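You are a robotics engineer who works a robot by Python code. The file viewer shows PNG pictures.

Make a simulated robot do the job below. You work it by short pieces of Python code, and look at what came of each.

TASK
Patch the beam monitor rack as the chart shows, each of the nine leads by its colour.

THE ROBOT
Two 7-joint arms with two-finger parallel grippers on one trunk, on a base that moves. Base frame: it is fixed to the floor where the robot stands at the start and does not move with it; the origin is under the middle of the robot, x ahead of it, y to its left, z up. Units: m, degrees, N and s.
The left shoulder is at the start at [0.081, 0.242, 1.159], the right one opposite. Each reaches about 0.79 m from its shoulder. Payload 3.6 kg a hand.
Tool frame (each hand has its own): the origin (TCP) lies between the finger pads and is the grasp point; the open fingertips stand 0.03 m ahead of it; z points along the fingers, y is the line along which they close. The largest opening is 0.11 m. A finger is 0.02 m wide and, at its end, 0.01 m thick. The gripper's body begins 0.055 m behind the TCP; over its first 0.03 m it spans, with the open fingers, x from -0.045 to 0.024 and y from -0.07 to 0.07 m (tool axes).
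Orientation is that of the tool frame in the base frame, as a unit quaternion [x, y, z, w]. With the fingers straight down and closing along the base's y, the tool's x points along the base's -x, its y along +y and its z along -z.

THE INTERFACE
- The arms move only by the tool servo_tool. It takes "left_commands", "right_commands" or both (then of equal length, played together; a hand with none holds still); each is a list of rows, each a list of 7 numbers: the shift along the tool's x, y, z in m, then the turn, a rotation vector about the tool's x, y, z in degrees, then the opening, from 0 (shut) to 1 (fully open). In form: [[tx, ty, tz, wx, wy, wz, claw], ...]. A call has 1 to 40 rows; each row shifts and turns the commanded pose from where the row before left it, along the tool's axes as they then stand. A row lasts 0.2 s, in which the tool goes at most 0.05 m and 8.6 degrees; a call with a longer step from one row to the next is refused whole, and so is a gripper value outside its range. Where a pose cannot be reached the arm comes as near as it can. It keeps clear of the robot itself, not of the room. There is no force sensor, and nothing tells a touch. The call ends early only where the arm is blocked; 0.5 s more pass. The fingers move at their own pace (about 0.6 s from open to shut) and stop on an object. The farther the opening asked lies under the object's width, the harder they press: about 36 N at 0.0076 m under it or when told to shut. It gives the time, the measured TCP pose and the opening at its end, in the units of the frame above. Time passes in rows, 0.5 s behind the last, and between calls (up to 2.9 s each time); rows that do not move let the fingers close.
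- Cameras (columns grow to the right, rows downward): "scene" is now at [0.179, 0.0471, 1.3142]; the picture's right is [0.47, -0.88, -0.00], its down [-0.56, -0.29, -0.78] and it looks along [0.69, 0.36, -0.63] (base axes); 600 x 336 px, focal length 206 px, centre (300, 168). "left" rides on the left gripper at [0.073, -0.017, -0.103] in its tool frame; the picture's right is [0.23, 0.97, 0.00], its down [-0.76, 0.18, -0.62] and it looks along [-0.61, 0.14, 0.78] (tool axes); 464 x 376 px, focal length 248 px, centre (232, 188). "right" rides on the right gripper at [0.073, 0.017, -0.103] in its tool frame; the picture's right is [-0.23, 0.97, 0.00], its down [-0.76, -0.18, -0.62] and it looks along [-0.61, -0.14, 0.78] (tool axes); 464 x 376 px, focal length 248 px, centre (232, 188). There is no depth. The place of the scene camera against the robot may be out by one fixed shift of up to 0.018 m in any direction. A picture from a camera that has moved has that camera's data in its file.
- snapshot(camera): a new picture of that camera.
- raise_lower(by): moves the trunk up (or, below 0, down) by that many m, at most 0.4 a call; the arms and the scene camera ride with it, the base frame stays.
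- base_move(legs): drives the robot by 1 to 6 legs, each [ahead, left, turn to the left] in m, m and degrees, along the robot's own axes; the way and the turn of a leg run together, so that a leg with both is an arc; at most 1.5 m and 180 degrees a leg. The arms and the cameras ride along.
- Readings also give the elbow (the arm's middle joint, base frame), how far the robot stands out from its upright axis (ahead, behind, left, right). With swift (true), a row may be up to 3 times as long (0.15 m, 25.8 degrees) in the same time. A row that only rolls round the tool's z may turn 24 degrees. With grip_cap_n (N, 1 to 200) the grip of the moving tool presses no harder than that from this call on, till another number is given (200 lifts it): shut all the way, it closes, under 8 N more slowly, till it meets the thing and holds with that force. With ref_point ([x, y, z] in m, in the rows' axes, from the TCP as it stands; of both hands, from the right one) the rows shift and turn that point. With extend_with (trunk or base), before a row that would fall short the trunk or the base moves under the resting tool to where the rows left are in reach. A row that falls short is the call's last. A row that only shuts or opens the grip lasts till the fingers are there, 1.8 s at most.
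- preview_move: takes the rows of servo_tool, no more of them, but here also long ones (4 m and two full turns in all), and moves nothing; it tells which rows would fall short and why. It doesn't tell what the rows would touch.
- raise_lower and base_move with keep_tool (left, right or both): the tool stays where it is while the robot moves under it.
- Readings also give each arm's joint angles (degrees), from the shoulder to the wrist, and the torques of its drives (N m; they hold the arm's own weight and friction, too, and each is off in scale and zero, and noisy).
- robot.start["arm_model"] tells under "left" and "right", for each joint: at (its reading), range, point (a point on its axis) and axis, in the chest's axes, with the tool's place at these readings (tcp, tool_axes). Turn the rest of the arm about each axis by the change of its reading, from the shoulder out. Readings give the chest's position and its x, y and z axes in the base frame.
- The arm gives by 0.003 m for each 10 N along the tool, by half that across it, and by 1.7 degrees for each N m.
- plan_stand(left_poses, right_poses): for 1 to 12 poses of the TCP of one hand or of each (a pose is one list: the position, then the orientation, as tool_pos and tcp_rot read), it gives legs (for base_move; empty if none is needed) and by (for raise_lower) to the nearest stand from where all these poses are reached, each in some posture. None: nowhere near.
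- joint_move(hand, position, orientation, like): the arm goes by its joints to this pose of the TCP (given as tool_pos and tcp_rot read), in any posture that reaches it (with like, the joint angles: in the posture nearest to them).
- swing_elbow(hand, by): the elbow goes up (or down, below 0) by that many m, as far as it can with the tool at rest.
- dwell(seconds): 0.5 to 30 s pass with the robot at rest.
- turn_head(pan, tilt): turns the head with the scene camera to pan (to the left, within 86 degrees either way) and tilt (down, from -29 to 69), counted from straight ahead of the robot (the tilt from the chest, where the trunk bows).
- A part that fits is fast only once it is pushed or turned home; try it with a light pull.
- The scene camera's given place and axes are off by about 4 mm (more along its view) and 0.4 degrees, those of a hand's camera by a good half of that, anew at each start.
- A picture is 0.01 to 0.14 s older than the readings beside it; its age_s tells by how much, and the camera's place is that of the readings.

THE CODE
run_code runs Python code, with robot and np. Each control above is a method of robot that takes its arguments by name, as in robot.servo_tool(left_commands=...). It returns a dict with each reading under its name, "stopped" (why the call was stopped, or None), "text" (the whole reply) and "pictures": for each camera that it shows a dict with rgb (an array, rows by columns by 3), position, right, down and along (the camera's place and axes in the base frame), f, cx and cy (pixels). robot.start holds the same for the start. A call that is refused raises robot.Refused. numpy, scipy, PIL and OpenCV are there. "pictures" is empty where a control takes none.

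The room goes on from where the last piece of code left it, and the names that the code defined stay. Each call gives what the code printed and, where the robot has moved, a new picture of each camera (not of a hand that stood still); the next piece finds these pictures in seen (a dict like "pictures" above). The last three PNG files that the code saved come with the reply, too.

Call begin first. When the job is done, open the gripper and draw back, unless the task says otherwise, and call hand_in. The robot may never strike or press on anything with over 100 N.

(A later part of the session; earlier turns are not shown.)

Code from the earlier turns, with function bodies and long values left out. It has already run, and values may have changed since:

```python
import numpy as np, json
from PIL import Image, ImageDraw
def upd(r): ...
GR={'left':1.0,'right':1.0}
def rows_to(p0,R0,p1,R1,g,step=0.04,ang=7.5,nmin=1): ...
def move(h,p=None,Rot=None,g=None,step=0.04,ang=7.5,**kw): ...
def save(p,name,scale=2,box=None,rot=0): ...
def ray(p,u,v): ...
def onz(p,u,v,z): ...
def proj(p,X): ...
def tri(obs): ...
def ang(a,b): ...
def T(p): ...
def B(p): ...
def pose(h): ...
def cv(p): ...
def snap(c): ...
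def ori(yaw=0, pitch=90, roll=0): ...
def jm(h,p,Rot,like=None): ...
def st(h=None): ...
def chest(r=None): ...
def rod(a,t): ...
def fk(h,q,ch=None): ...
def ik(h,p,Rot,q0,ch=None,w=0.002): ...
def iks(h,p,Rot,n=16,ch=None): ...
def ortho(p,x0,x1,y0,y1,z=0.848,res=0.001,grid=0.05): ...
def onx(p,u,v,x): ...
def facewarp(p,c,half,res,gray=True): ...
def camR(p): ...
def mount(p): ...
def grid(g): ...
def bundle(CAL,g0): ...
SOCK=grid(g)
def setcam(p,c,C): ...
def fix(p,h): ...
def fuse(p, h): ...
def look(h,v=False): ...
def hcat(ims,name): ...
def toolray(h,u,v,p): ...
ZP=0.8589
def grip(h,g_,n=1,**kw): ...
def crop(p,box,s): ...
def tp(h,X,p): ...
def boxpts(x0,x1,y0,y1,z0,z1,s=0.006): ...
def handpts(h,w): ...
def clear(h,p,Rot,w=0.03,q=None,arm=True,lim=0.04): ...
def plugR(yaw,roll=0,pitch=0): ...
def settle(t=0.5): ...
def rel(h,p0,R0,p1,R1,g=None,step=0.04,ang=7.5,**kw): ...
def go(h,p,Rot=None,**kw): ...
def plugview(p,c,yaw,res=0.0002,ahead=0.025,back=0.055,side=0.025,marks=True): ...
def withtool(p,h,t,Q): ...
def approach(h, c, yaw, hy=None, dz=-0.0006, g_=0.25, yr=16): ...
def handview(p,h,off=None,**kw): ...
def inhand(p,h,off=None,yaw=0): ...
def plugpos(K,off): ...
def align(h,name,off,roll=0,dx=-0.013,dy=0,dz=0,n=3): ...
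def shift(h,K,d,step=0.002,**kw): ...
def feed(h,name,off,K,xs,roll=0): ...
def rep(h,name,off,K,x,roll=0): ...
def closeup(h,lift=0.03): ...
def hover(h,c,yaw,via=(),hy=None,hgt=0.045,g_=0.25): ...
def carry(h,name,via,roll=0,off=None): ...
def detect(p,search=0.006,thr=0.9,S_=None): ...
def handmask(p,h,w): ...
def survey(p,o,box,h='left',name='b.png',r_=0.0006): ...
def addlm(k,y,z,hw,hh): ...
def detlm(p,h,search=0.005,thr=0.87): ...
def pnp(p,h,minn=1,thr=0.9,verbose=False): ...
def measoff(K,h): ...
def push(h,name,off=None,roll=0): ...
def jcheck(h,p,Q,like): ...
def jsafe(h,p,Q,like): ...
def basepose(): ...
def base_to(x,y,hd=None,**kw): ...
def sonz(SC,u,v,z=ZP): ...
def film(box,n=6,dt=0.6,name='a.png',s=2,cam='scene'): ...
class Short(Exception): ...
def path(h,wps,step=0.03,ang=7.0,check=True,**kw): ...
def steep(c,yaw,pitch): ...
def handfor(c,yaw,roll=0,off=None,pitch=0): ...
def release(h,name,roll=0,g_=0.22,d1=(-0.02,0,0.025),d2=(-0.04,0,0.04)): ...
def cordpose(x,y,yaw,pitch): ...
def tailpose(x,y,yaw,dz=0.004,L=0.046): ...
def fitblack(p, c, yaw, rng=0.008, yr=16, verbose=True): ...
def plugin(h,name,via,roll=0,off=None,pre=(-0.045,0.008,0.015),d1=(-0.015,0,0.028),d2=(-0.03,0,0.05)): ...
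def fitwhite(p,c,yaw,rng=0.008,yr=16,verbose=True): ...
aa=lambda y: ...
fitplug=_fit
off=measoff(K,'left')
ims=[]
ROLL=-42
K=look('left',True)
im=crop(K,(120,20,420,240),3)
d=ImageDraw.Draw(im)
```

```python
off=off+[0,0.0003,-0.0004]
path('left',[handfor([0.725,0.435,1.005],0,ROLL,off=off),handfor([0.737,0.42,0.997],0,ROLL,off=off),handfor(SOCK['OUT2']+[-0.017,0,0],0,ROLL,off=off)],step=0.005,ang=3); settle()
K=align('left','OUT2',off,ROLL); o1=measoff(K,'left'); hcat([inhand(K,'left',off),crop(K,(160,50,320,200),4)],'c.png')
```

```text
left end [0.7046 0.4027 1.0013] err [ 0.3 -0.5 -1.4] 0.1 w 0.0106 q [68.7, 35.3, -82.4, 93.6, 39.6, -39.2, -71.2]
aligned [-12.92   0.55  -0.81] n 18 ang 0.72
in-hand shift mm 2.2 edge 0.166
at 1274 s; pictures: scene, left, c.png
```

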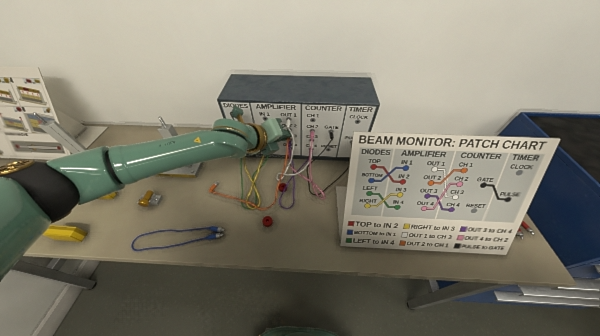

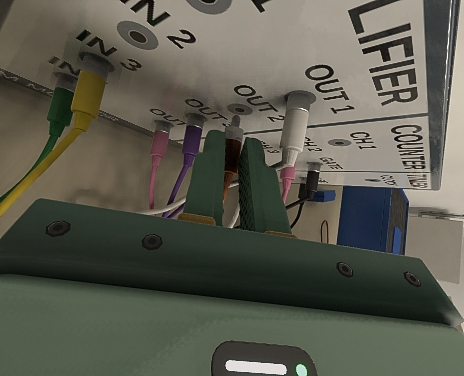

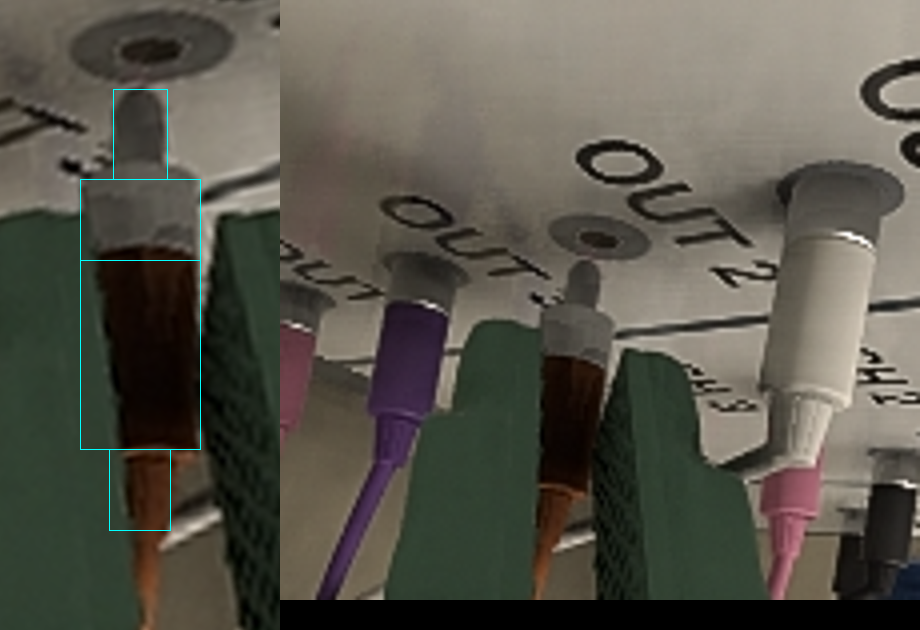

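```python
K,ok=push('left','OUT2',off,ROLL)
if ok:
    K=release('left','OUT2',ROLL,g_=0.18,d1=(-0.008,0,0.03),d2=(-0.03,0,0.05)); GR['left']=0.9
    path('left',[([0.60,0.53,1.08],ori(0,45)),([0.56,0.57,1.0],ori(0,48))]); settle(); K=look('left',True); ortho(K,0.48,0.70,0.38,0.68,ZP,0.0005).save('b.png')
```

```text
seat -0.08 pull moved 0.18
-10.0>(-10.2 -0.5 -0.1)n19 -8.0>(-9.0 0.4 0.4)n16 -6.0>(-8.5 0.4 0.4)n17 -4.0>(-7.2 0.4 0.4)n15 -2.0>(-6.2 0.4 0.5)n15 0.0>(-4.8 0.4 0.5)n14 2.0>(-4.6 0.5 0.5)n15 4.0>(-0.9 0.5 0.5)n13 6.0>(-0.1 0.5 0.5)n14 8.0>(-0.1 0.5 0.5)n14 -0.1>(-0.2 0.4 0.5)n13 -1.9>(-0.3 0.5 0.5)n15 2.5>(-0.3 0.5 0.4)n15 0.2>(-0.3 0.4 0.4)n16
OUT2 OK
left end [0.5592 0.5711 0.9992] err [-0.8  1.1 -0.8] 0.1 w 0.0987 q [80.7, 62.1, -100.5, 130.1, 49.1, -79.8, -72.8]
at 1299 s; pictures: scene, left, a.png, b.png
```

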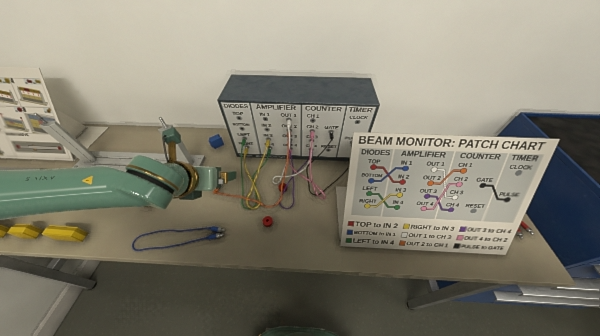

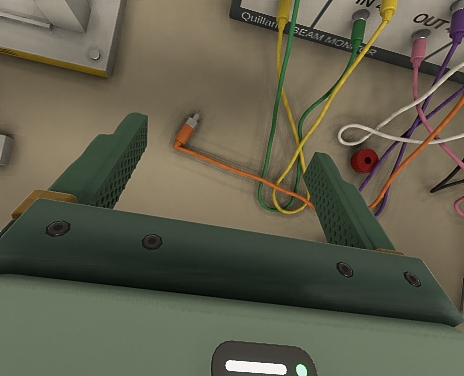

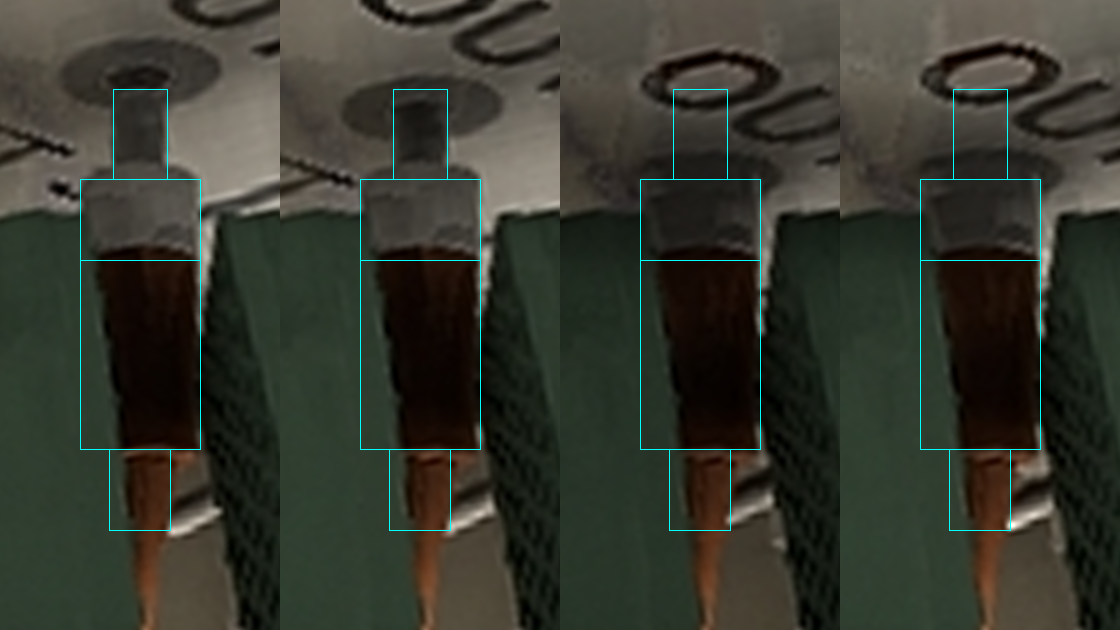

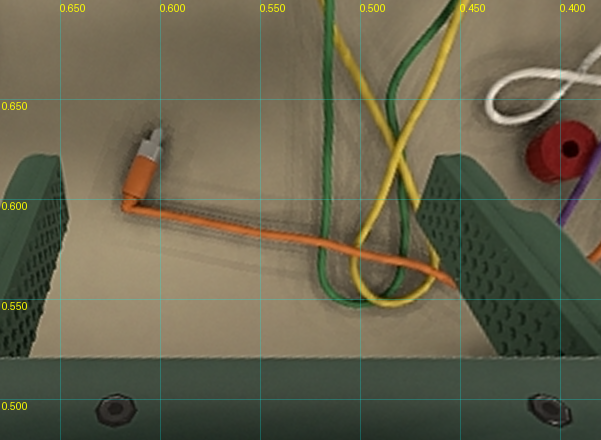

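```python
c,y=fitplug(K,[0.628,0.603,ZP],-18)
c,y=hover('left',c,y,g_=0.22)
c,y,K=approach('left',c,y,g_=0.22,yr=8)
K=closeup('left'); off=measoff(K,'left')
```

```text
plug [0.6278 0.6033 0.8589] yaw -23.6 shift [-0.2  1.9 -5.6] score 0.39
clear {'body-table': 35} (array([  60.,   63.,  -93.,  102.,   30.,  -27., -117.]), np.float64(0.0))
left end [0.5954 0.614  0.9246] err [-2.3 -2.5 -0.9] 0.2 w 0.0246 q [74.5, 66.6, -104.6, 109.5, 33.6, -30.6, -113.5]
plug [0.6277 0.6028 0.8589] yaw -23.9 shift [ 0.1 -0.4 -0.3] score 0.42
h 0.03 tool-aim [ 1.2  0.6 -0.8] n 0 plug [0.6293 0.6043 0.8589] yaw -23.3 shift [0.8 1.8 0.6] score 0.39
h 0.01 tool-aim [0.3 0.2 0.5] n 0 plug [0.6284 0.6033 0.8589] yaw -22.7 shift [-0.4 -1.3  0.5] score 0.42
h 0.004 tool-aim [0.1 0.7 0.1] n 0 
h 0.0 tool-aim [ 0.1 -0.   0. ] n 0 
width 0.0107 grasp z 0.8800133511251743 0.8820930199157756
in-hand shift mm 1.1 edge 0.197
at 1309 s; pictures: scene, left, a.png, b.png
```

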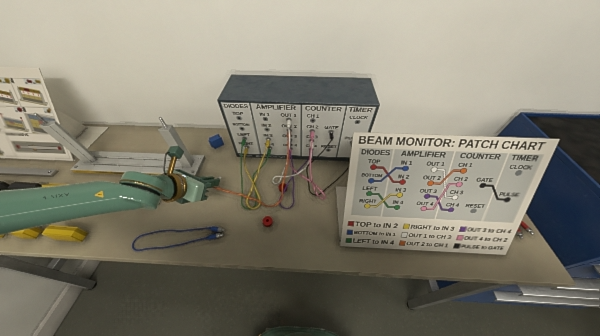

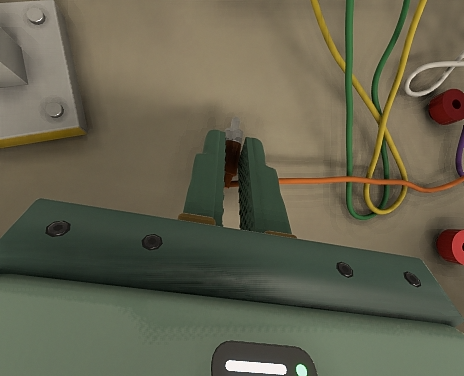

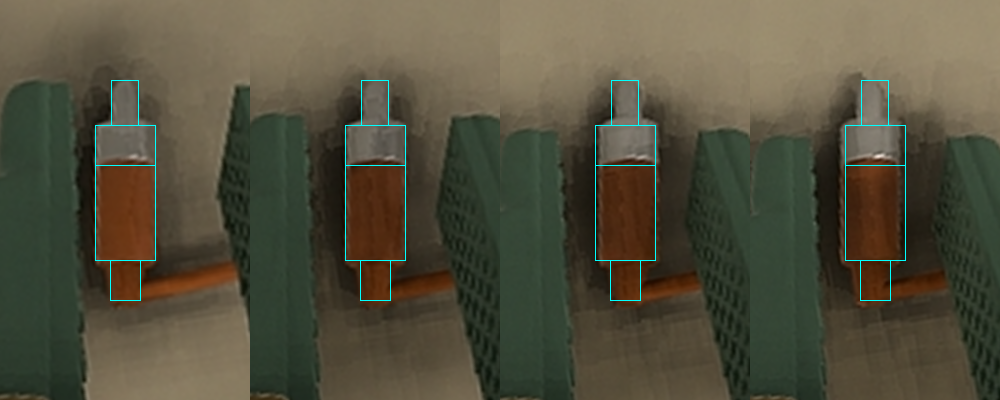

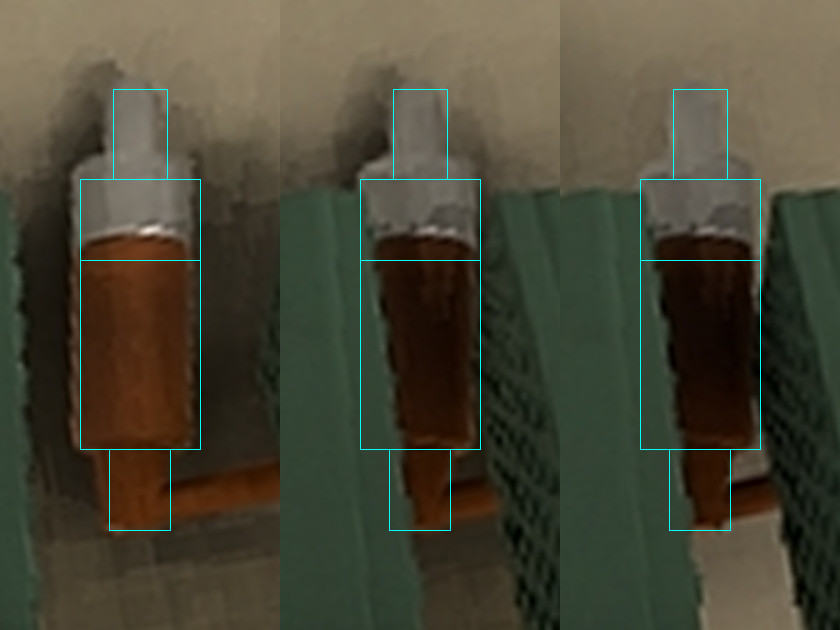

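```python
K,ok=plugin('left','CH1',[([0.58,0.59,1.02],ori(-15,45)),([0.56,0.52,1.14],ori(-5,50)),([0.57,0.42,1.18],ori(0,50)),([0.63,0.35,1.13],ori(0,45))],roll=-10,off=off+[0,0,-0.0003])
```

```text
in-hand shift mm 1.1 edge 0.192
left end [0.702  0.3203 1.0486] err [ 1.5 -0.6  0.6] 0.3 w 0.0107 q [90.4, 13.5, -98.0, 87.1, 62.0, -77.0, -66.0]
aligned [-13.41  -0.48   0.64] n 12 ang 0.25
in-hand shift mm 1.2 edge 0.151
seat -0.26 pull moved 0.14
-10.0>(-10.1 -0.6 0.8)n13 -8.0>(-8.6 0.1 0.2)n13 -6.0>(-8.5 0.0 0.1)n12 -4.0>(-6.3 0.0 0.5)n11 -2.0>(-5.8 -0.0 0.5)n10 0.0>(-5.0 -0.2 0.3)n10 2.0>(-4.5 -0.2 0.3)n11 4.0>(-1.8 -0.2 0.4)n11 6.0>(-0.3 -0.2 0.5)n11 8.0>(-0.3 -0.2 0.5)n11 -0.3>(-0.3 -0.2 0.4)n11 -2.1>(-0.4 -0.2 0.4)n11 2.3>(-0.4 -0.2 0.4)n11 0.0>(-0.5 -0.2 0.4)n11
CH1 OK
at 1345 s; pictures: scene, left, a.png, b.png
```

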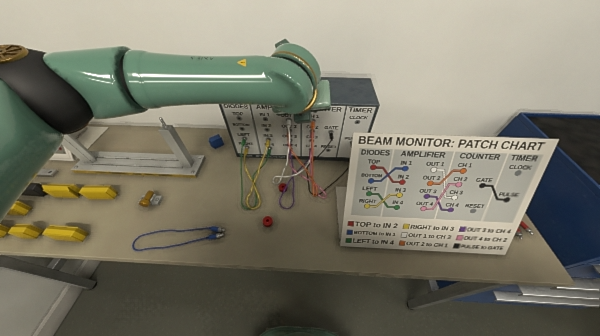

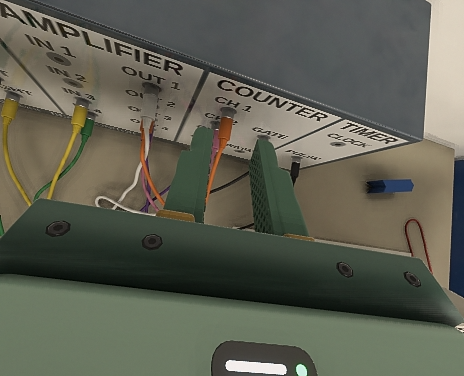

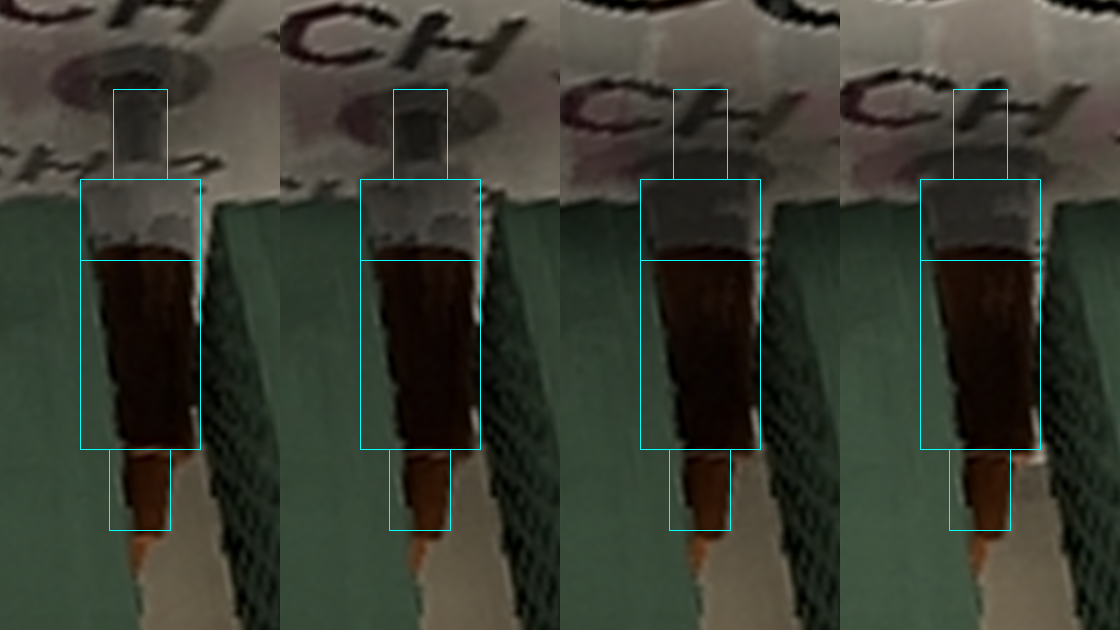

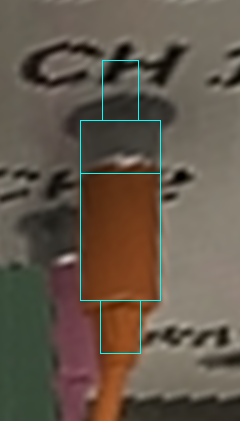

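```python
path('left',[([0.58,0.45,1.20],ori(0,55)),([0.52,0.62,1.27],ori(0,65))])
path('right',[([0.50,-0.12,1.30],ori(0,60))])
upd(robot.raise_lower(by=0.05)); base_to(0.16,0.02,20); upd(robot.turn_head(pan=-35,tilt=45)); st()
GR['right']=0.6
path('right',[([0.70,-0.24,1.22],ori(-20,60)),([0.70,-0.25,1.10],ori(-40,65))]); settle(); K=look('right'); ortho(K,0.48,0.80,-0.34,-0.10,0.854,0.0005).save('a.png'); st('right')
```

```text
left end [0.5218 0.6202 1.2705] err [1.8 0.2 0.5] 0.3 w 0.0246 q [125.8, 66.9, -89.0, 121.0, 133.8, -115.1, -87.7]
right end [ 0.499  -0.1193  1.3006] err [-1.   0.7  0.6] 0.3 w 0.0186 q [72.6, 79.4, -22.3, 113.4, 140.9, -137.9, -98.8]
base (array([0.1584, 0.0196]), 19.9) took 3.4 [0.467, 0.301, 0.582, 0.615]
left [0.456  0.4434 1.319 ] z [ 0.4001  0.1356 -0.9064] w 0.0246 q [108.2, 64.6, -71.6, 119.0, 134.4, -124.3, -83.1] elbow [0.167  0.5641 1.3633]
right [ 0.6829 -0.2624  1.3502] z [ 0.4699  0.1684 -0.8665] w 0.0186 q [77.2, 79.4, -30.6, 111.8, 137.5, -134.0, -102.2] elbow [ 0.4545 -0.4533  1.3194]
base [0.1584 0.0196] 19.9 chest [0.1792 0.0258 1.315 ] [0.467, 0.301, 0.582, 0.615] [-0.429, 0.334]
right end [ 0.7003 -0.2486  1.0981] err [ 0.3  1.4 -1.9] 0.3 w 0.0656 q [54.4, 72.4, -53.3, 117.5, 97.2, -122.3, -39.4]
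right [ 0.7002 -0.2485  1.0982] z [ 0.3242 -0.2779 -0.9042] w 0.0656 q [54.4, 72.4, -53.3, 117.5, 97.2, -122.3, -39.3] elbow [ 0.4724 -0.4341  1.2532]
at 1360 s; pictures: scene, right, left, a.png
```

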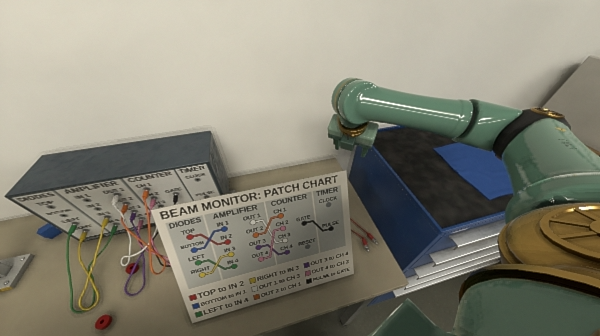

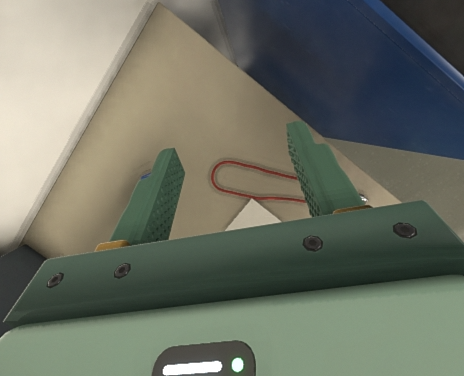

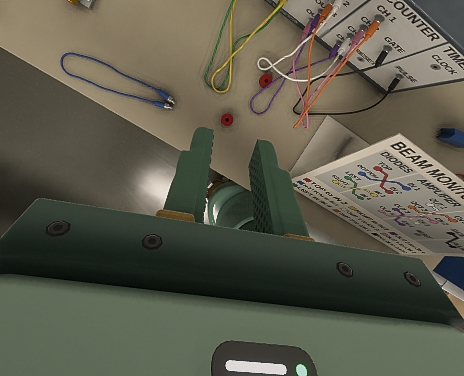

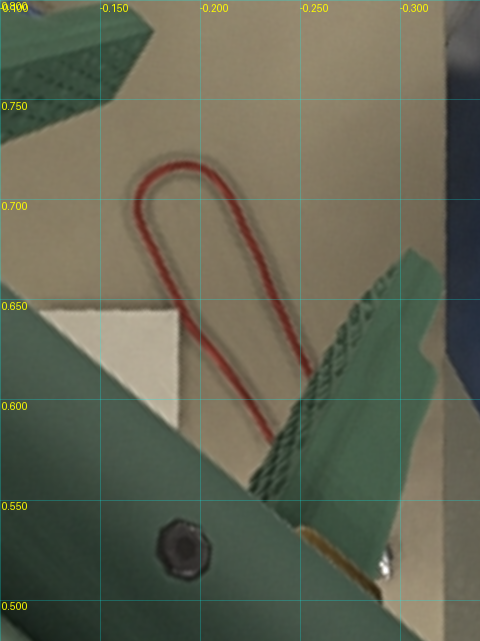

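```python
st()
K=look('right')
SC=snap('scene')
save(K['rgb'],'a.png') if False else None
```

```text
left [0.4561 0.4435 1.319 ] z [ 0.4001  0.1356 -0.9064] w 0.0246 q [108.2, 64.6, -71.6, 119.0, 134.4, -124.3, -83.1] elbow [0.167  0.5641 1.3633]
right [ 0.7002 -0.2485  1.0982] z [ 0.3242 -0.2779 -0.9042] w 0.0656 q [54.4, 72.4, -53.3, 117.5, 97.2, -122.3, -39.3] elbow [ 0.4724 -0.4341  1.2532]
base [0.1584 0.0196] 19.9 chest [0.1792 0.0259 1.315 ] [0.467, 0.301, 0.582, 0.605] [-0.429, 0.334]
at 1360 s; pictures: none, as the robot has not moved
```

```python
ortho(K,0.42,0.82,-0.38,-0.08,z=0.855,res=0.0006,grid=0.02).save('a.png')
Image.fromarray(np.asarray(K['rgb']).astype(np.uint8)).resize((928,752)).save('b.png')
Image.fromarray(np.asarray(SC['rgb']).astype(np.uint8)).resize((1200,672)).save('c.png')
```

```text
at 1360 s; pictures: a.png, b.png, c.png
```

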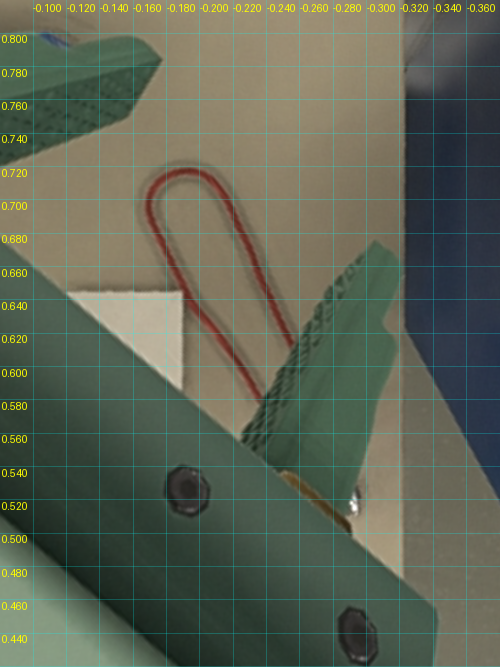

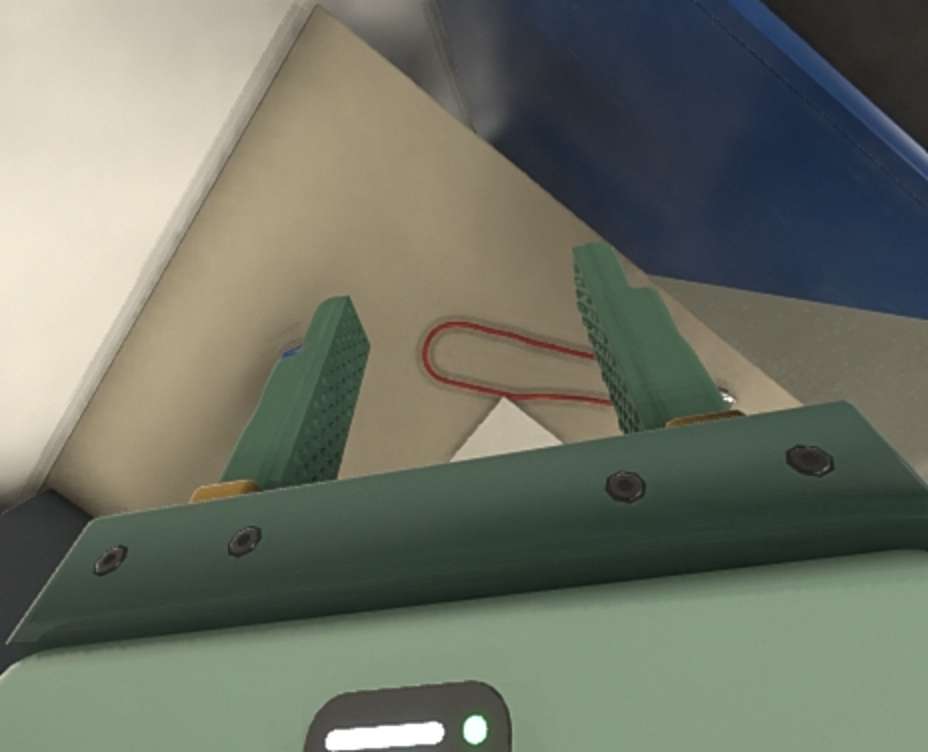

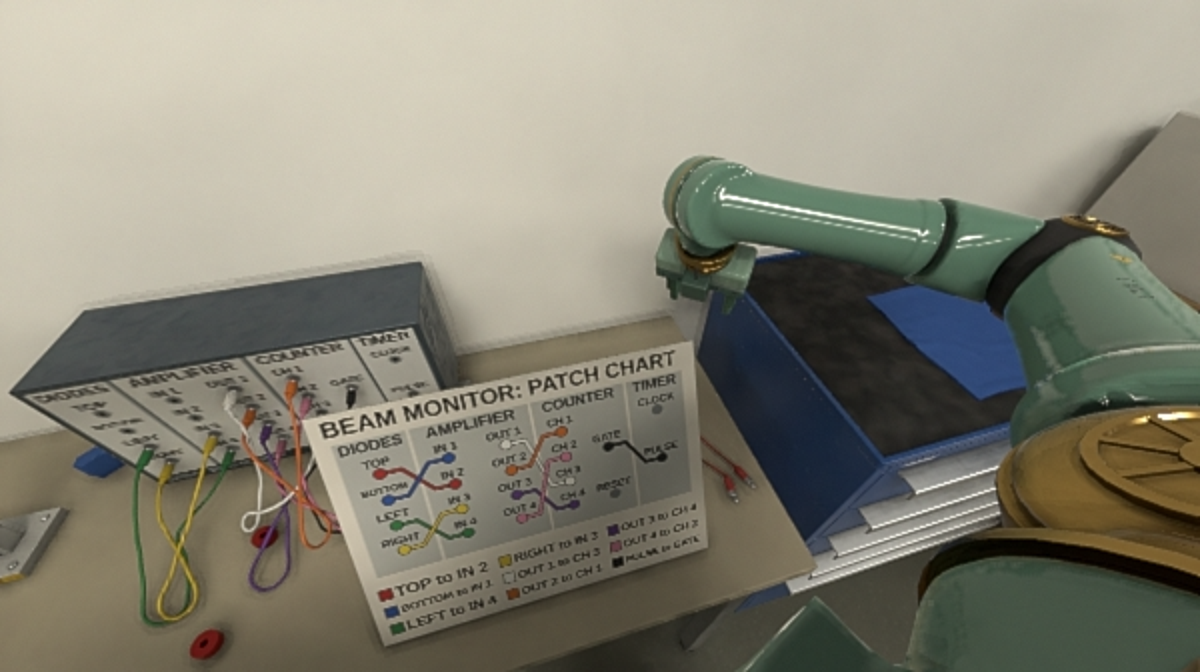

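```python
for yaw,pit in [(-70,80),(-75,70),(-75,90),(-80,80),(-80,65)]:
    p,Q=cordpose(0.7165,-0.196,yaw,pit); print(yaw,pit,p); q=clear('right',p,Q,w=0.02)
    clear('right',p+[0,0,0.1],Q,w=0.02)
```

```text
-70 80 [ 0.7174 -0.1985  0.8826]
clear {'body-brick': 34, 'fore-chart': 0} (array([ 47.,  51., -66.,  82.,  83., -93., -32.]), np.float64(0.0))
clear {} (array([  57.,   58.,  -67.,   94.,   97., -108.,  -22.]), np.float64(0.0))
-75 70 [ 0.7158 -0.1933  0.8828]
clear {'fing-chart': 40, 'fing-brick': 37, 'body-brick': 24, 'fore-chart': -22} (array([  49.,   47.,  -70.,   81.,   80., -103.,  -17.]), np.float64(0.0))
clear {'fore-chart': 27} (array([  60.,   54.,  -71.,   94.,   96., -119.,   -7.]), np.float64(0.0))
-75 90 [ 0.7186 -0.2037  0.8815]
clear {'fore-chart': 24} (array([ 43.,  52., -58.,  78.,  90., -88., -38.]), np.float64(0.0))
clear {} (array([ 56.,  61., -64.,  91., 103., -99., -28.]), np.float64(0.0))
-80 80 [ 0.717  -0.1986  0.8826]
clear {'body-brick': 34, 'fore-chart': 1} (array([ 48.,  50., -67.,  80.,  85., -95., -22.]), np.float64(0.0))
clear {} (array([  59.,   58.,  -68.,   93.,   99., -109.,  -12.]), np.float64(0.0))
-80 65 [ 0.7155 -0.1906  0.8825]
clear {'fing-chart': 39, 'fing-brick': 34, 'body-chart': 33, 'body-brick': 18, 'fore-chart': -31} (array([  51.,   43.,  -72.,   78.,   80., -110.,   -8.]), np.float64(0.0))
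clear {'fore-chart': 26} (array([  65.,   51.,  -79.,   92.,   99., -123.,    3.]), np.float64(0.0))
at 1360 s; pictures: none, as the robot has not moved
```

```python
def cordpose2(x,y,yaw,pitch):
    Q=ori(yaw,pitch); z=Q.apply([0,0,1.]); xx=Q.apply([1.,0,0])
    tips=[z*0.03+xx*0.009, z*0.03-xx*0.009]
    low=min(t[2] for t in tips)
    c=z*0.028
    return np.array([x-c[0],y-c[1],0.8515-low]),Q
for yaw,pit in [(-80,95),(-80,100),(-80,105),(-70,100),(-75,97)]:
    p,Q=cordpose2(0.7165,-0.196,yaw,pit); print(yaw,pit,p); q=clear('right',p,Q,w=0.02,lim=0.07)
    clear('right',p+[0,0,0.1],Q,w=0.02,lim=0.07)
```

```text
-80 95 [ 0.7169 -0.1984  0.8822]
clear {'fing-chart': 41, 'fing-brick': 51, 'body-brick': 49, 'fore-chart': 30} (array([ 41.,  53., -55.,  78.,  93., -86., -37.]), np.float64(0.0))
clear {'body-chart': 54, 'fore-chart': 65} (array([ 53.,  62., -61.,  91., 105., -96., -27.]), np.float64(0.0))
-80 100 [ 0.7173 -0.2008  0.8826]
clear {'fing-chart': 42, 'fing-brick': 52, 'body-brick': 56, 'cam-cab': 58, 'fore-chart': 43} (array([ 39.,  53., -51.,  76.,  97., -84., -43.]), np.float64(0.0))
clear {'body-chart': 56} (array([ 49.,  63., -56.,  89., 108., -94., -32.]), np.float64(0.0))
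-80 105 [ 0.7178 -0.2031  0.8828]
clear {'fing-chart': 43, 'fing-brick': 53, 'body-brick': 62, 'cam-cab': 45, 'fore-chart': 55} (array([ 37.,  54., -49.,  74., 101., -82., -49.]), np.float64(0.0))
clear {'body-chart': 59} (array([ 45.,  63., -50.,  87., 111., -92., -37.]), np.float64(0.0))
-70 100 [ 0.7182 -0.2006  0.8826]
clear {'fing-chart': 43, 'fing-brick': 48, 'body-brick': 52, 'cam-cab': 57, 'fore-chart': 43} (array([ 40.,  52., -52.,  74.,  99., -86., -53.]), np.float64(0.0))
clear {'body-chart': 56} (array([ 52.,  62., -58.,  87., 110., -95., -42.]), np.float64(0.0))
-75 97 [ 0.7174 -0.1993  0.8824]
clear {'fing-chart': 41, 'fing-brick': 49, 'body-brick': 50, 'cam-cab': 65, 'fore-chart': 36} (array([ 40.,  53., -54.,  77.,  95., -86., -45.]), np.float64(0.0))
clear {'body-chart': 54, 'fore-chart': 69} (array([ 52.,  62., -59.,  90., 107., -96., -34.]), np.float64(0.0))
at 1360 s; pictures: none, as the robot has not moved
```

```python
p,Q=cordpose2(0.7165,-0.196,-80,100)
GR['right']=0.2
path('right',[(p+[0,-0.01,0.21],Q)])
path('right',[(p+[0,0,0.05],Q)])
K=look('right')
ortho(K,0.62,0.80,-0.30,-0.12,z=0.854,res=0.0003,grid=0.01).save('a.png')
st()
```

```text
right end [ 0.7179 -0.2107  1.0941] err [0.6 0.1 1.5] 0.4 w 0.0218 q [58.3, 67.3, -50.5, 95.1, 123.3, -112.7, -20.2]
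right end [ 0.7182 -0.2015  0.9326] err [ 0.8 -0.7 -0. ] 0.2 w 0.0218 q [41.6, 57.9, -50.9, 83.7, 101.7, -90.1, -36.6]
left [0.4562 0.4436 1.319 ] z [ 0.3981  0.136  -0.9072] w 0.0246 q [108.2, 64.6, -71.6, 118.9, 134.5, -124.3, -83.1] elbow [0.167  0.5641 1.3633]
right [ 0.7182 -0.2015  0.9326] z [-0.0304  0.172  -0.9846] w 0.0218 q [41.6, 57.9, -50.9, 83.7, 101.7, -90.1, -36.6] elbow [ 0.4889 -0.3884  1.1804]
base [0.1584 0.0196] 19.9 chest [0.1793 0.0258 1.315 ] [0.509, 0.301, 0.582, 0.566] [-0.429, 0.334]
at 1363 s; pictures: scene, right, a.png
```

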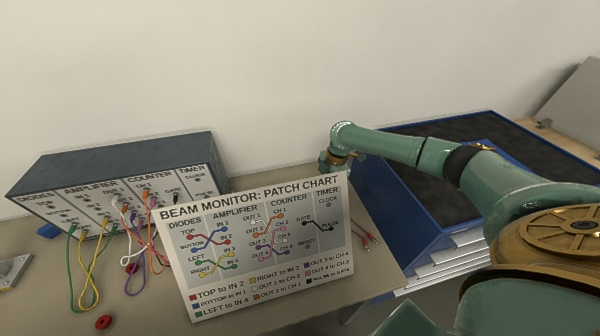

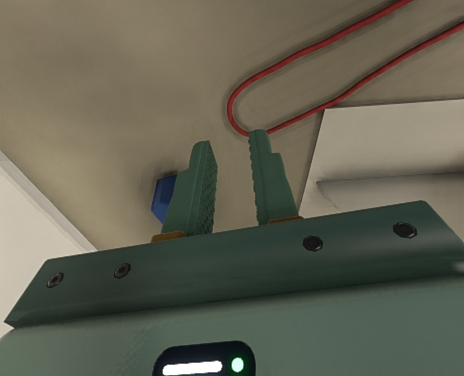

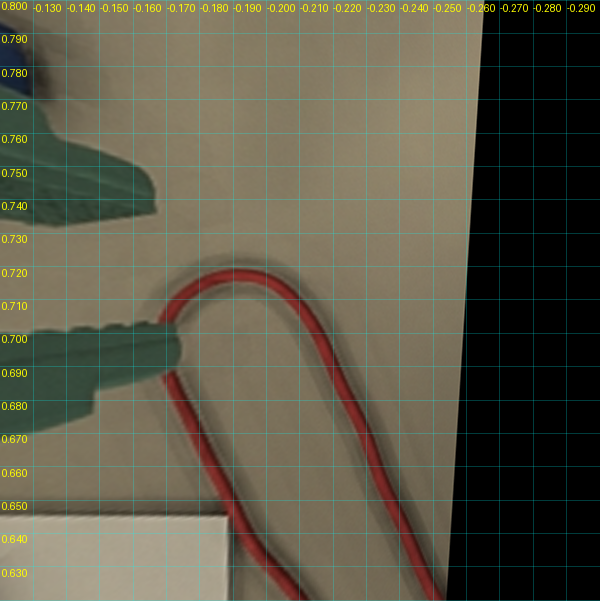

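```python
p,Q=cordpose2(0.7168,-0.192,-80,100)
GR['right']=0.16
path('right',[(p+[0,0,0.015],Q)])
path('right',[(p,Q)],step=0.008)
K0=look('right')
print(grip('right',0.01,3))
path('right',[(p+[-0.003,-0.003,0.04],Q)],step=0.015)
K=look('right')
save(K0,'a.png')
```

```text
right end [ 0.7169 -0.1974  0.8989] err [-0.7 -0.6  1.3] 0.2 w 0.018 q [39.6, 54.4, -51.3, 78.9, 98.0, -86.0, -40.3]
right end [ 0.7188 -0.1959  0.8812] err [ 1.1  0.9 -1.4] 0.5 w 0.018 q [38.9, 52.4, -51.4, 75.6, 96.6, -84.3, -43.0]
0.0029
right end [ 0.7131 -0.2004  0.9248] err [-1.6 -0.7  2.2] 0.3 w 0.0029 q [40.4, 57.6, -50.9, 83.8, 100.3, -88.7, -36.8]
at 1368 s; pictures: scene, right, a.png
```

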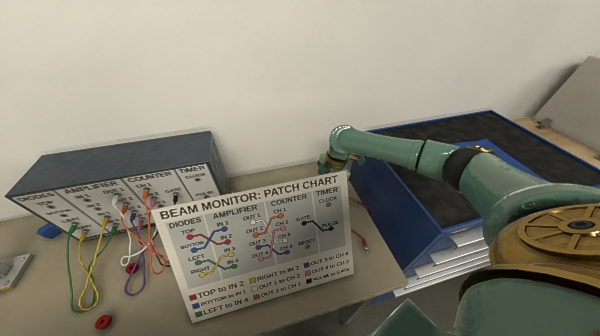

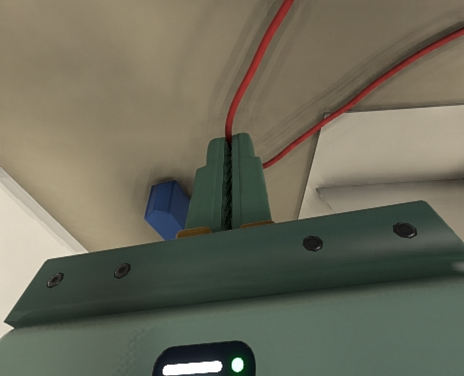

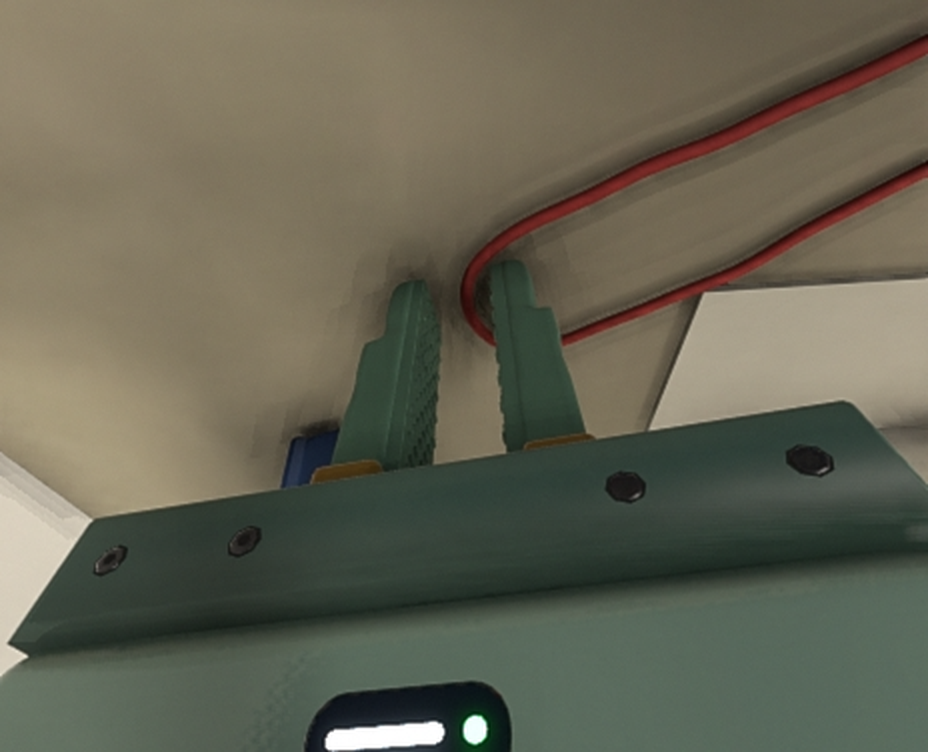

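```python
for pp,QQ in [([0.70,-0.225,1.02],ori(-80,100)),([0.675,-0.255,1.12],ori(-75,92)),([0.66,-0.265,1.22],ori(-65,80))]:
    clear('right',pp,QQ,w=0.003,lim=0.06)
path('right',[([0.70,-0.225,1.02],ori(-80,100)),([0.675,-0.255,1.12],ori(-75,92)),([0.66,-0.265,1.22],ori(-65,80))],step=0.02)
SC=snap('scene'); save(SC,'a.png',4,box=(280,80,460,300))
```

```text
clear {'body-chart': 39} (array([ 48.,  70., -52.,  96., 113., -97., -30.]), np.float64(0.0))
clear {} (array([  60.,   78.,  -53.,  107.,  126., -117.,  -19.]), np.float64(0.0))
clear {} (array([ 115.,   78.,  -97.,  113.,  141., -135.,  -12.]), np.float64(0.0))
right end [ 0.6613 -0.2634  1.2174] err [ 1.3  1.6 -2.6] 0.4 w 0.0029 q [79.3, 76.5, -56.7, 112.9, 148.4, -151.7, 0.4]
at 1374 s; pictures: scene, right, a.png
```

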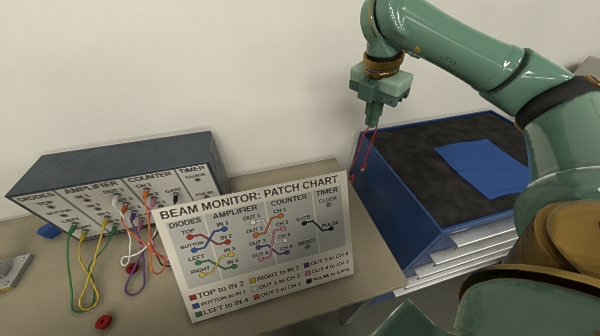

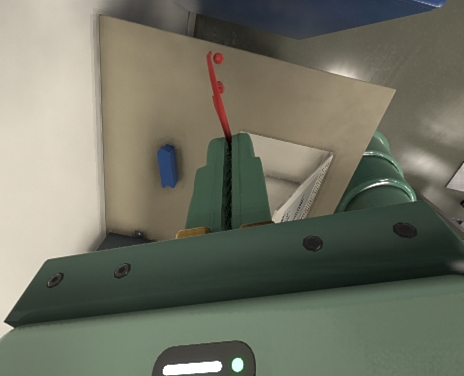

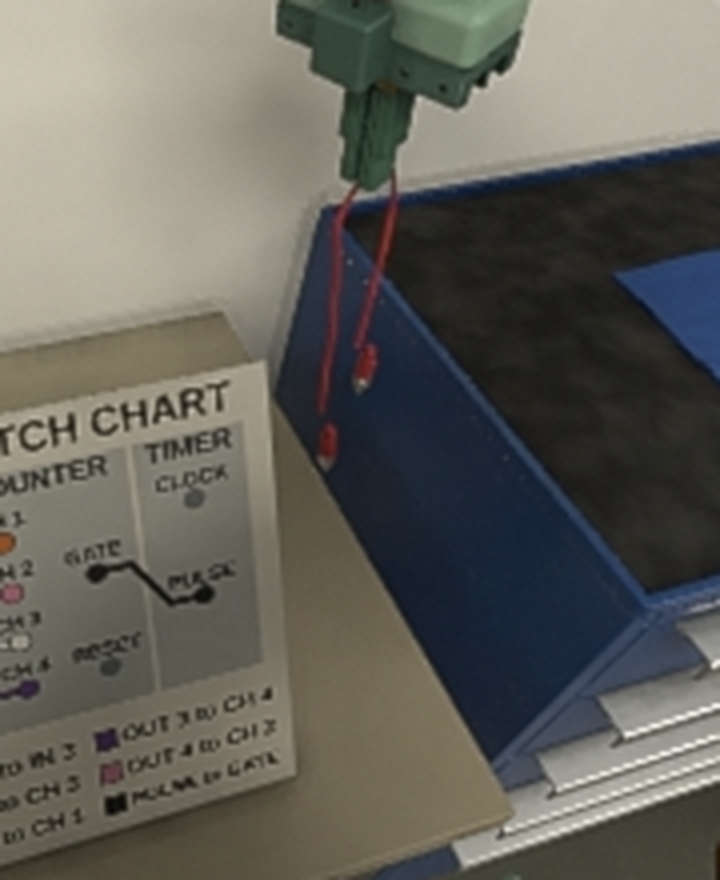

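```python
p,Q=pose('right')
# hang length: intersect pixel ray of lowest plug with vertical line under tcp
def hang(SC,u,v,p):
    d=np.array(SC['along'])+np.array(SC['right'])*(u-SC['cx'])/SC['f']+np.array(SC['down'])*(v-SC['cy'])/SC['f']
    o=np.array(SC['position']); t=np.dot(p[:2]-o[:2],d[:2])/np.dot(d[:2],d[:2]); return o+t*d
print(hang(SC,280+325/4,80+468/4,p),hang(SC,280+362/4,80+392/4,p),p)
path('right',[([0.66,-0.265,1.30],ori(-45,62)),([0.65,-0.25,1.40],ori(-25,50)),([0.64,-0.22,1.48],ori(0,45))],step=0.02,ang=5)
st()
```

```text
[ 0.6321 -0.2968  0.9126] [ 0.6268 -0.3017  1.0099] [ 0.6613 -0.2634  1.2174]
right end [ 0.6397 -0.2211  1.4817] err [-0.3 -1.1  1.7] 0.3 w 0.0023 q [144.1, 69.0, -83.6, 113.5, 144.5, -143.9, -66.3]
left [0.4569 0.4438 1.319 ] z [ 0.4001  0.1356 -0.9064] w 0.0246 q [109.4, 64.8, -72.9, 118.9, 134.2, -123.4, -83.6] elbow [0.1648 0.5661 1.3683]
right [ 0.6397 -0.2211  1.4817] z [ 0.7082  0.0035 -0.706 ] w 0.0023 q [144.1, 69.0, -83.6, 113.5, 144.5, -143.9, -66.3] elbow [ 0.4546 -0.4293  1.4244]
base [0.1584 0.0196] 19.9 chest [0.1781 0.0253 1.3166] [0.467, 0.301, 0.582, 0.59] [-0.429, 0.334]
at 1381 s; pictures: scene, right
```

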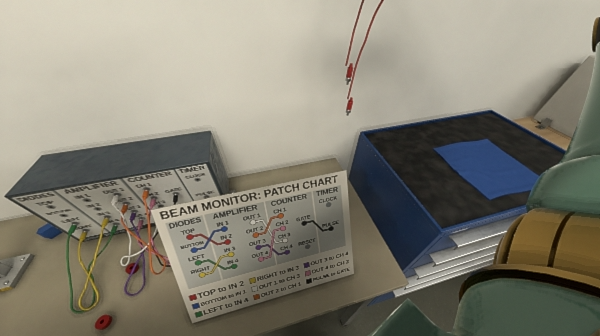

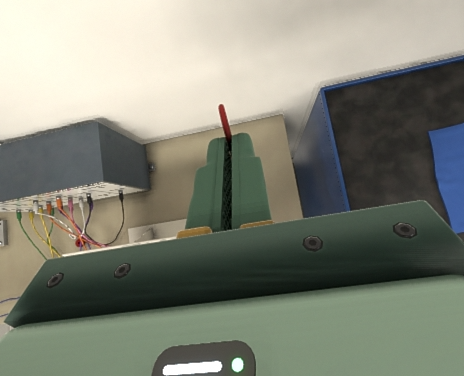

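```python
base_to(0.115,0.45,29)
upd(robot.turn_head(pan=-25,tilt=42))
st()
SC=snap('scene'); save(SC,'a.png',2)
```

```text
base (array([0.1223, 0.4392]), 29.4) took 6.8 [0.467, 0.323, 0.582, 0.591]
left [0.3401 0.9079 1.3198] z [ 0.3738  0.2011 -0.9054] w 0.0246 q [109.4, 64.8, -72.9, 118.9, 134.2, -123.4, -83.6] elbow [0.0301 0.979  1.3665]
right [0.6321 0.2836 1.484 ] z [ 0.6973  0.1186 -0.7069] w 0.0023 q [144.1, 69.0, -83.6, 113.6, 144.5, -143.9, -66.2] elbow [0.4855 0.0484 1.4193]
base [0.1223 0.4392] 29.299999999999997 chest [0.1362 0.4486 1.3146] [0.467, 0.323, 0.582, 0.59] [-0.429, 0.334]
at 1390 s; pictures: scene, right, left, a.png
```

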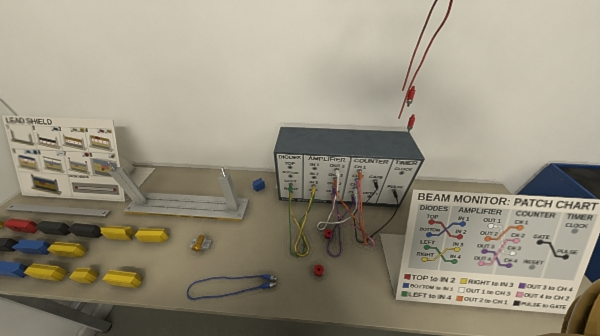

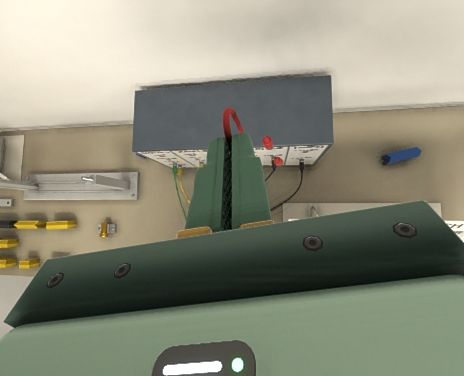

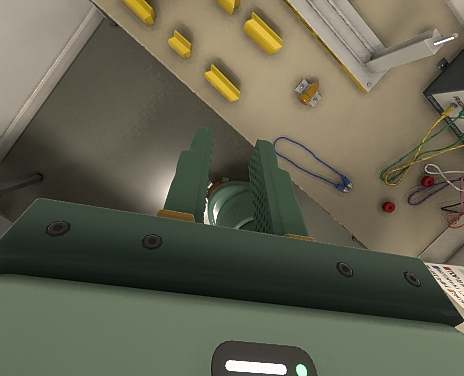

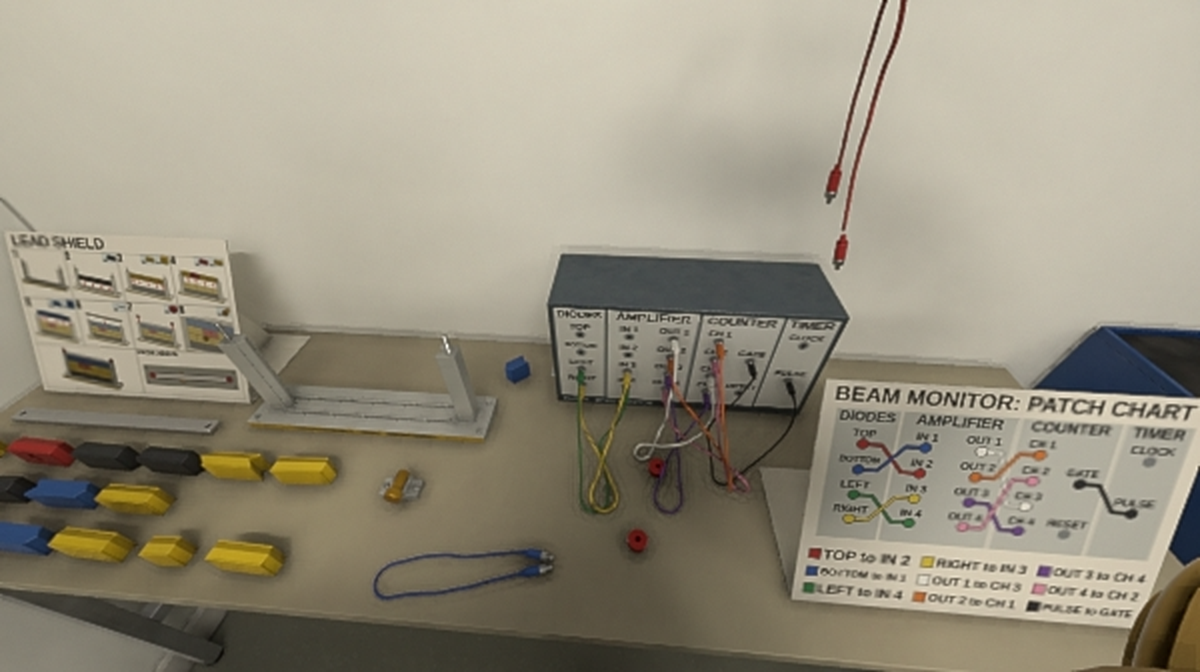

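```python
def ray(K,u,v):
    d=np.array(K['along'])+np.array(K['right'])*(u-K['cx'])/K['f']+np.array(K['down'])*(v-K['cy'])/K['f']; return np.array(K['position']),d/np.linalg.norm(d)
def tri2(A,a,B,b):
    o1,d1=ray(A,*a); o2,d2=ray(B,*b); t=np.linalg.lstsq(np.stack([d1,-d2],1),o2-o1,rcond=None)[0]; P1=o1+t[0]*d1;P2=o2+t[1]*d2; return (P1+P2)/2,np.linalg.norm(P1-P2)
KR=snap('right')
for a in [(420,124),(416,91)]:
    for b in [(267,142),(279,161)]:
        print(a,b,tri2(SC,a,KR,b))
p,Q=pose('right'); print(p)
for pp in [(0.56,0.33,1.42),(0.505,0.30,1.20),(0.505,0.30,1.14),(0.49,0.33,1.10),(0.465,0.385,1.05),(0.445,0.45,0.98),(0.435,0.49,0.90)]:
    clear('right',pp,ori(20,50),w=0.003,lim=0.06)
```

```text
(420, 124) (267, 142) (array([0.7054, 0.2463, 1.2292]), np.float64(0.06010353525994338))
(420, 124) (279, 161) (array([0.6847, 0.2408, 1.2318]), np.float64(0.02942945774863148))
(416, 91) (267, 142) (array([0.6992, 0.2624, 1.2981]), np.float64(0.016617511993608555))
(416, 91) (279, 161) (array([0.6795, 0.2585, 1.302 ]), np.float64(0.007338057047941314))
[0.6321 0.2836 1.484 ]
clear {} (array([ 142.,   70.,  -83.,  130.,  150., -134.,  -63.]), np.float64(0.0))
clear {} (array([ 113.,   90.,  -88.,  144.,  123., -107.,  -84.]), np.float64(0.872))
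clear {} (array([ 97.,  94., -94., 144.,  98., -86., -96.]), np.float64(0.947))
clear {} (array([  57.,   72.,  -65.,  144.,   87., -108.,  -67.]), np.float64(0.981))
clear {'fore-chart': 37, 'upper-chart': 32} (array([  69.,   41., -109.,  144.,   79., -147.,   -5.]), np.float64(0.64))
clear {'fore-chart': 16, 'upper-chart': 11} (array([  50.,   39., -102.,  141.,   54., -139.,  -20.]), np.float64(0.0))
clear {'fing-spools': 47, 'fore-chart': 31, 'upper-chart': 26} (array([  36.,   31.,  -96.,  123.,   33., -122.,  -36.]), np.float64(0.0))
at 1393 s; pictures: none, as the robot has not moved
```

```python
W=[(0.56,0.33,1.42),(0.505,0.30,1.30),(0.505,0.30,1.20),(0.505,0.30,1.14),(0.49,0.33,1.10),(0.465,0.385,1.05),(0.445,0.45,0.98),(0.435,0.49,0.90)]
for yaw,pits in [(0,[55,65,75,80,80,80,80,80]),(-20,[55,65,75,80,80,80,80,80])]:
    q=None; print(yaw)
    for pp,pi in zip(W,pits):
        q=clear('right',pp,ori(yaw,pi),w=0.003,lim=0.06,q=q)
```

```text
0
clear {} (array([ 156.,   61., -102.,  125.,  159., -141.,  -39.]), np.float64(0.0))
clear {} (array([ 142.,   74.,  -95.,  144.,  162., -138.,  -30.]), np.float64(0.115))
clear {} (array([  99.,   79.,  -75.,  144.,  145., -130.,  -39.]), np.float64(0.277))
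clear {} (array([  79.,   81.,  -70.,  144.,  128., -119.,  -48.]), np.float64(0.249))
clear {'fore-chart': 57, 'upper-chart': 52} (array([  33.,   58.,  -29.,  144.,  144., -163.,  -12.]), np.float64(0.274))
clear {'fore-chart': 34, 'upper-chart': 29} (array([  35.,   46.,  -48.,  144.,  128., -164.,   -3.]), np.float64(0.131))
clear {'fore-chart': 14, 'upper-chart': 9} (array([  53.,   41.,  -83.,  135.,   91., -127.,  -17.]), np.float64(0.0))
clear {'fing-spools': 47, 'fore-chart': 12, 'upper-chart': 7} (array([  51.,   32.,  -92.,  119.,   74., -112.,  -25.]), np.float64(0.0))
-20
clear {} (array([ 165.,   52., -116.,  122.,  163., -143.,  -20.]), np.float64(0.0))
clear {} (array([ 151.,   68., -107.,  144.,  164., -139.,   -7.]), np.float64(0.033))
clear {} (array([ 102.,   75.,  -79.,  144.,  150., -137.,  -10.]), np.float64(0.223))
clear {} (array([  72.,   77.,  -63.,  144.,  133., -128.,  -19.]), np.float64(0.213))
clear {'fore-chart': 58, 'upper-chart': 53} (array([  41.,   60.,  -39.,  144.,  143., -160.,    9.]), np.float64(0.225))
clear {'fore-chart': 30, 'upper-chart': 25} (array([  41.,   47.,  -55.,  144.,  131., -164.,   22.]), np.float64(0.067))
clear {'fore-chart': 13, 'upper-chart': 8} (array([  55.,   39.,  -84.,  133.,   96., -130.,    6.]), np.float64(0.0))
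clear {'fing-spools': 50, 'fore-chart': 11, 'upper-chart': 6} (array([  54.,   30.,  -95.,  117.,   79., -113.,   -3.]), np.float64(0.0))
at 1393 s; pictures: none, as the robot has not moved
```

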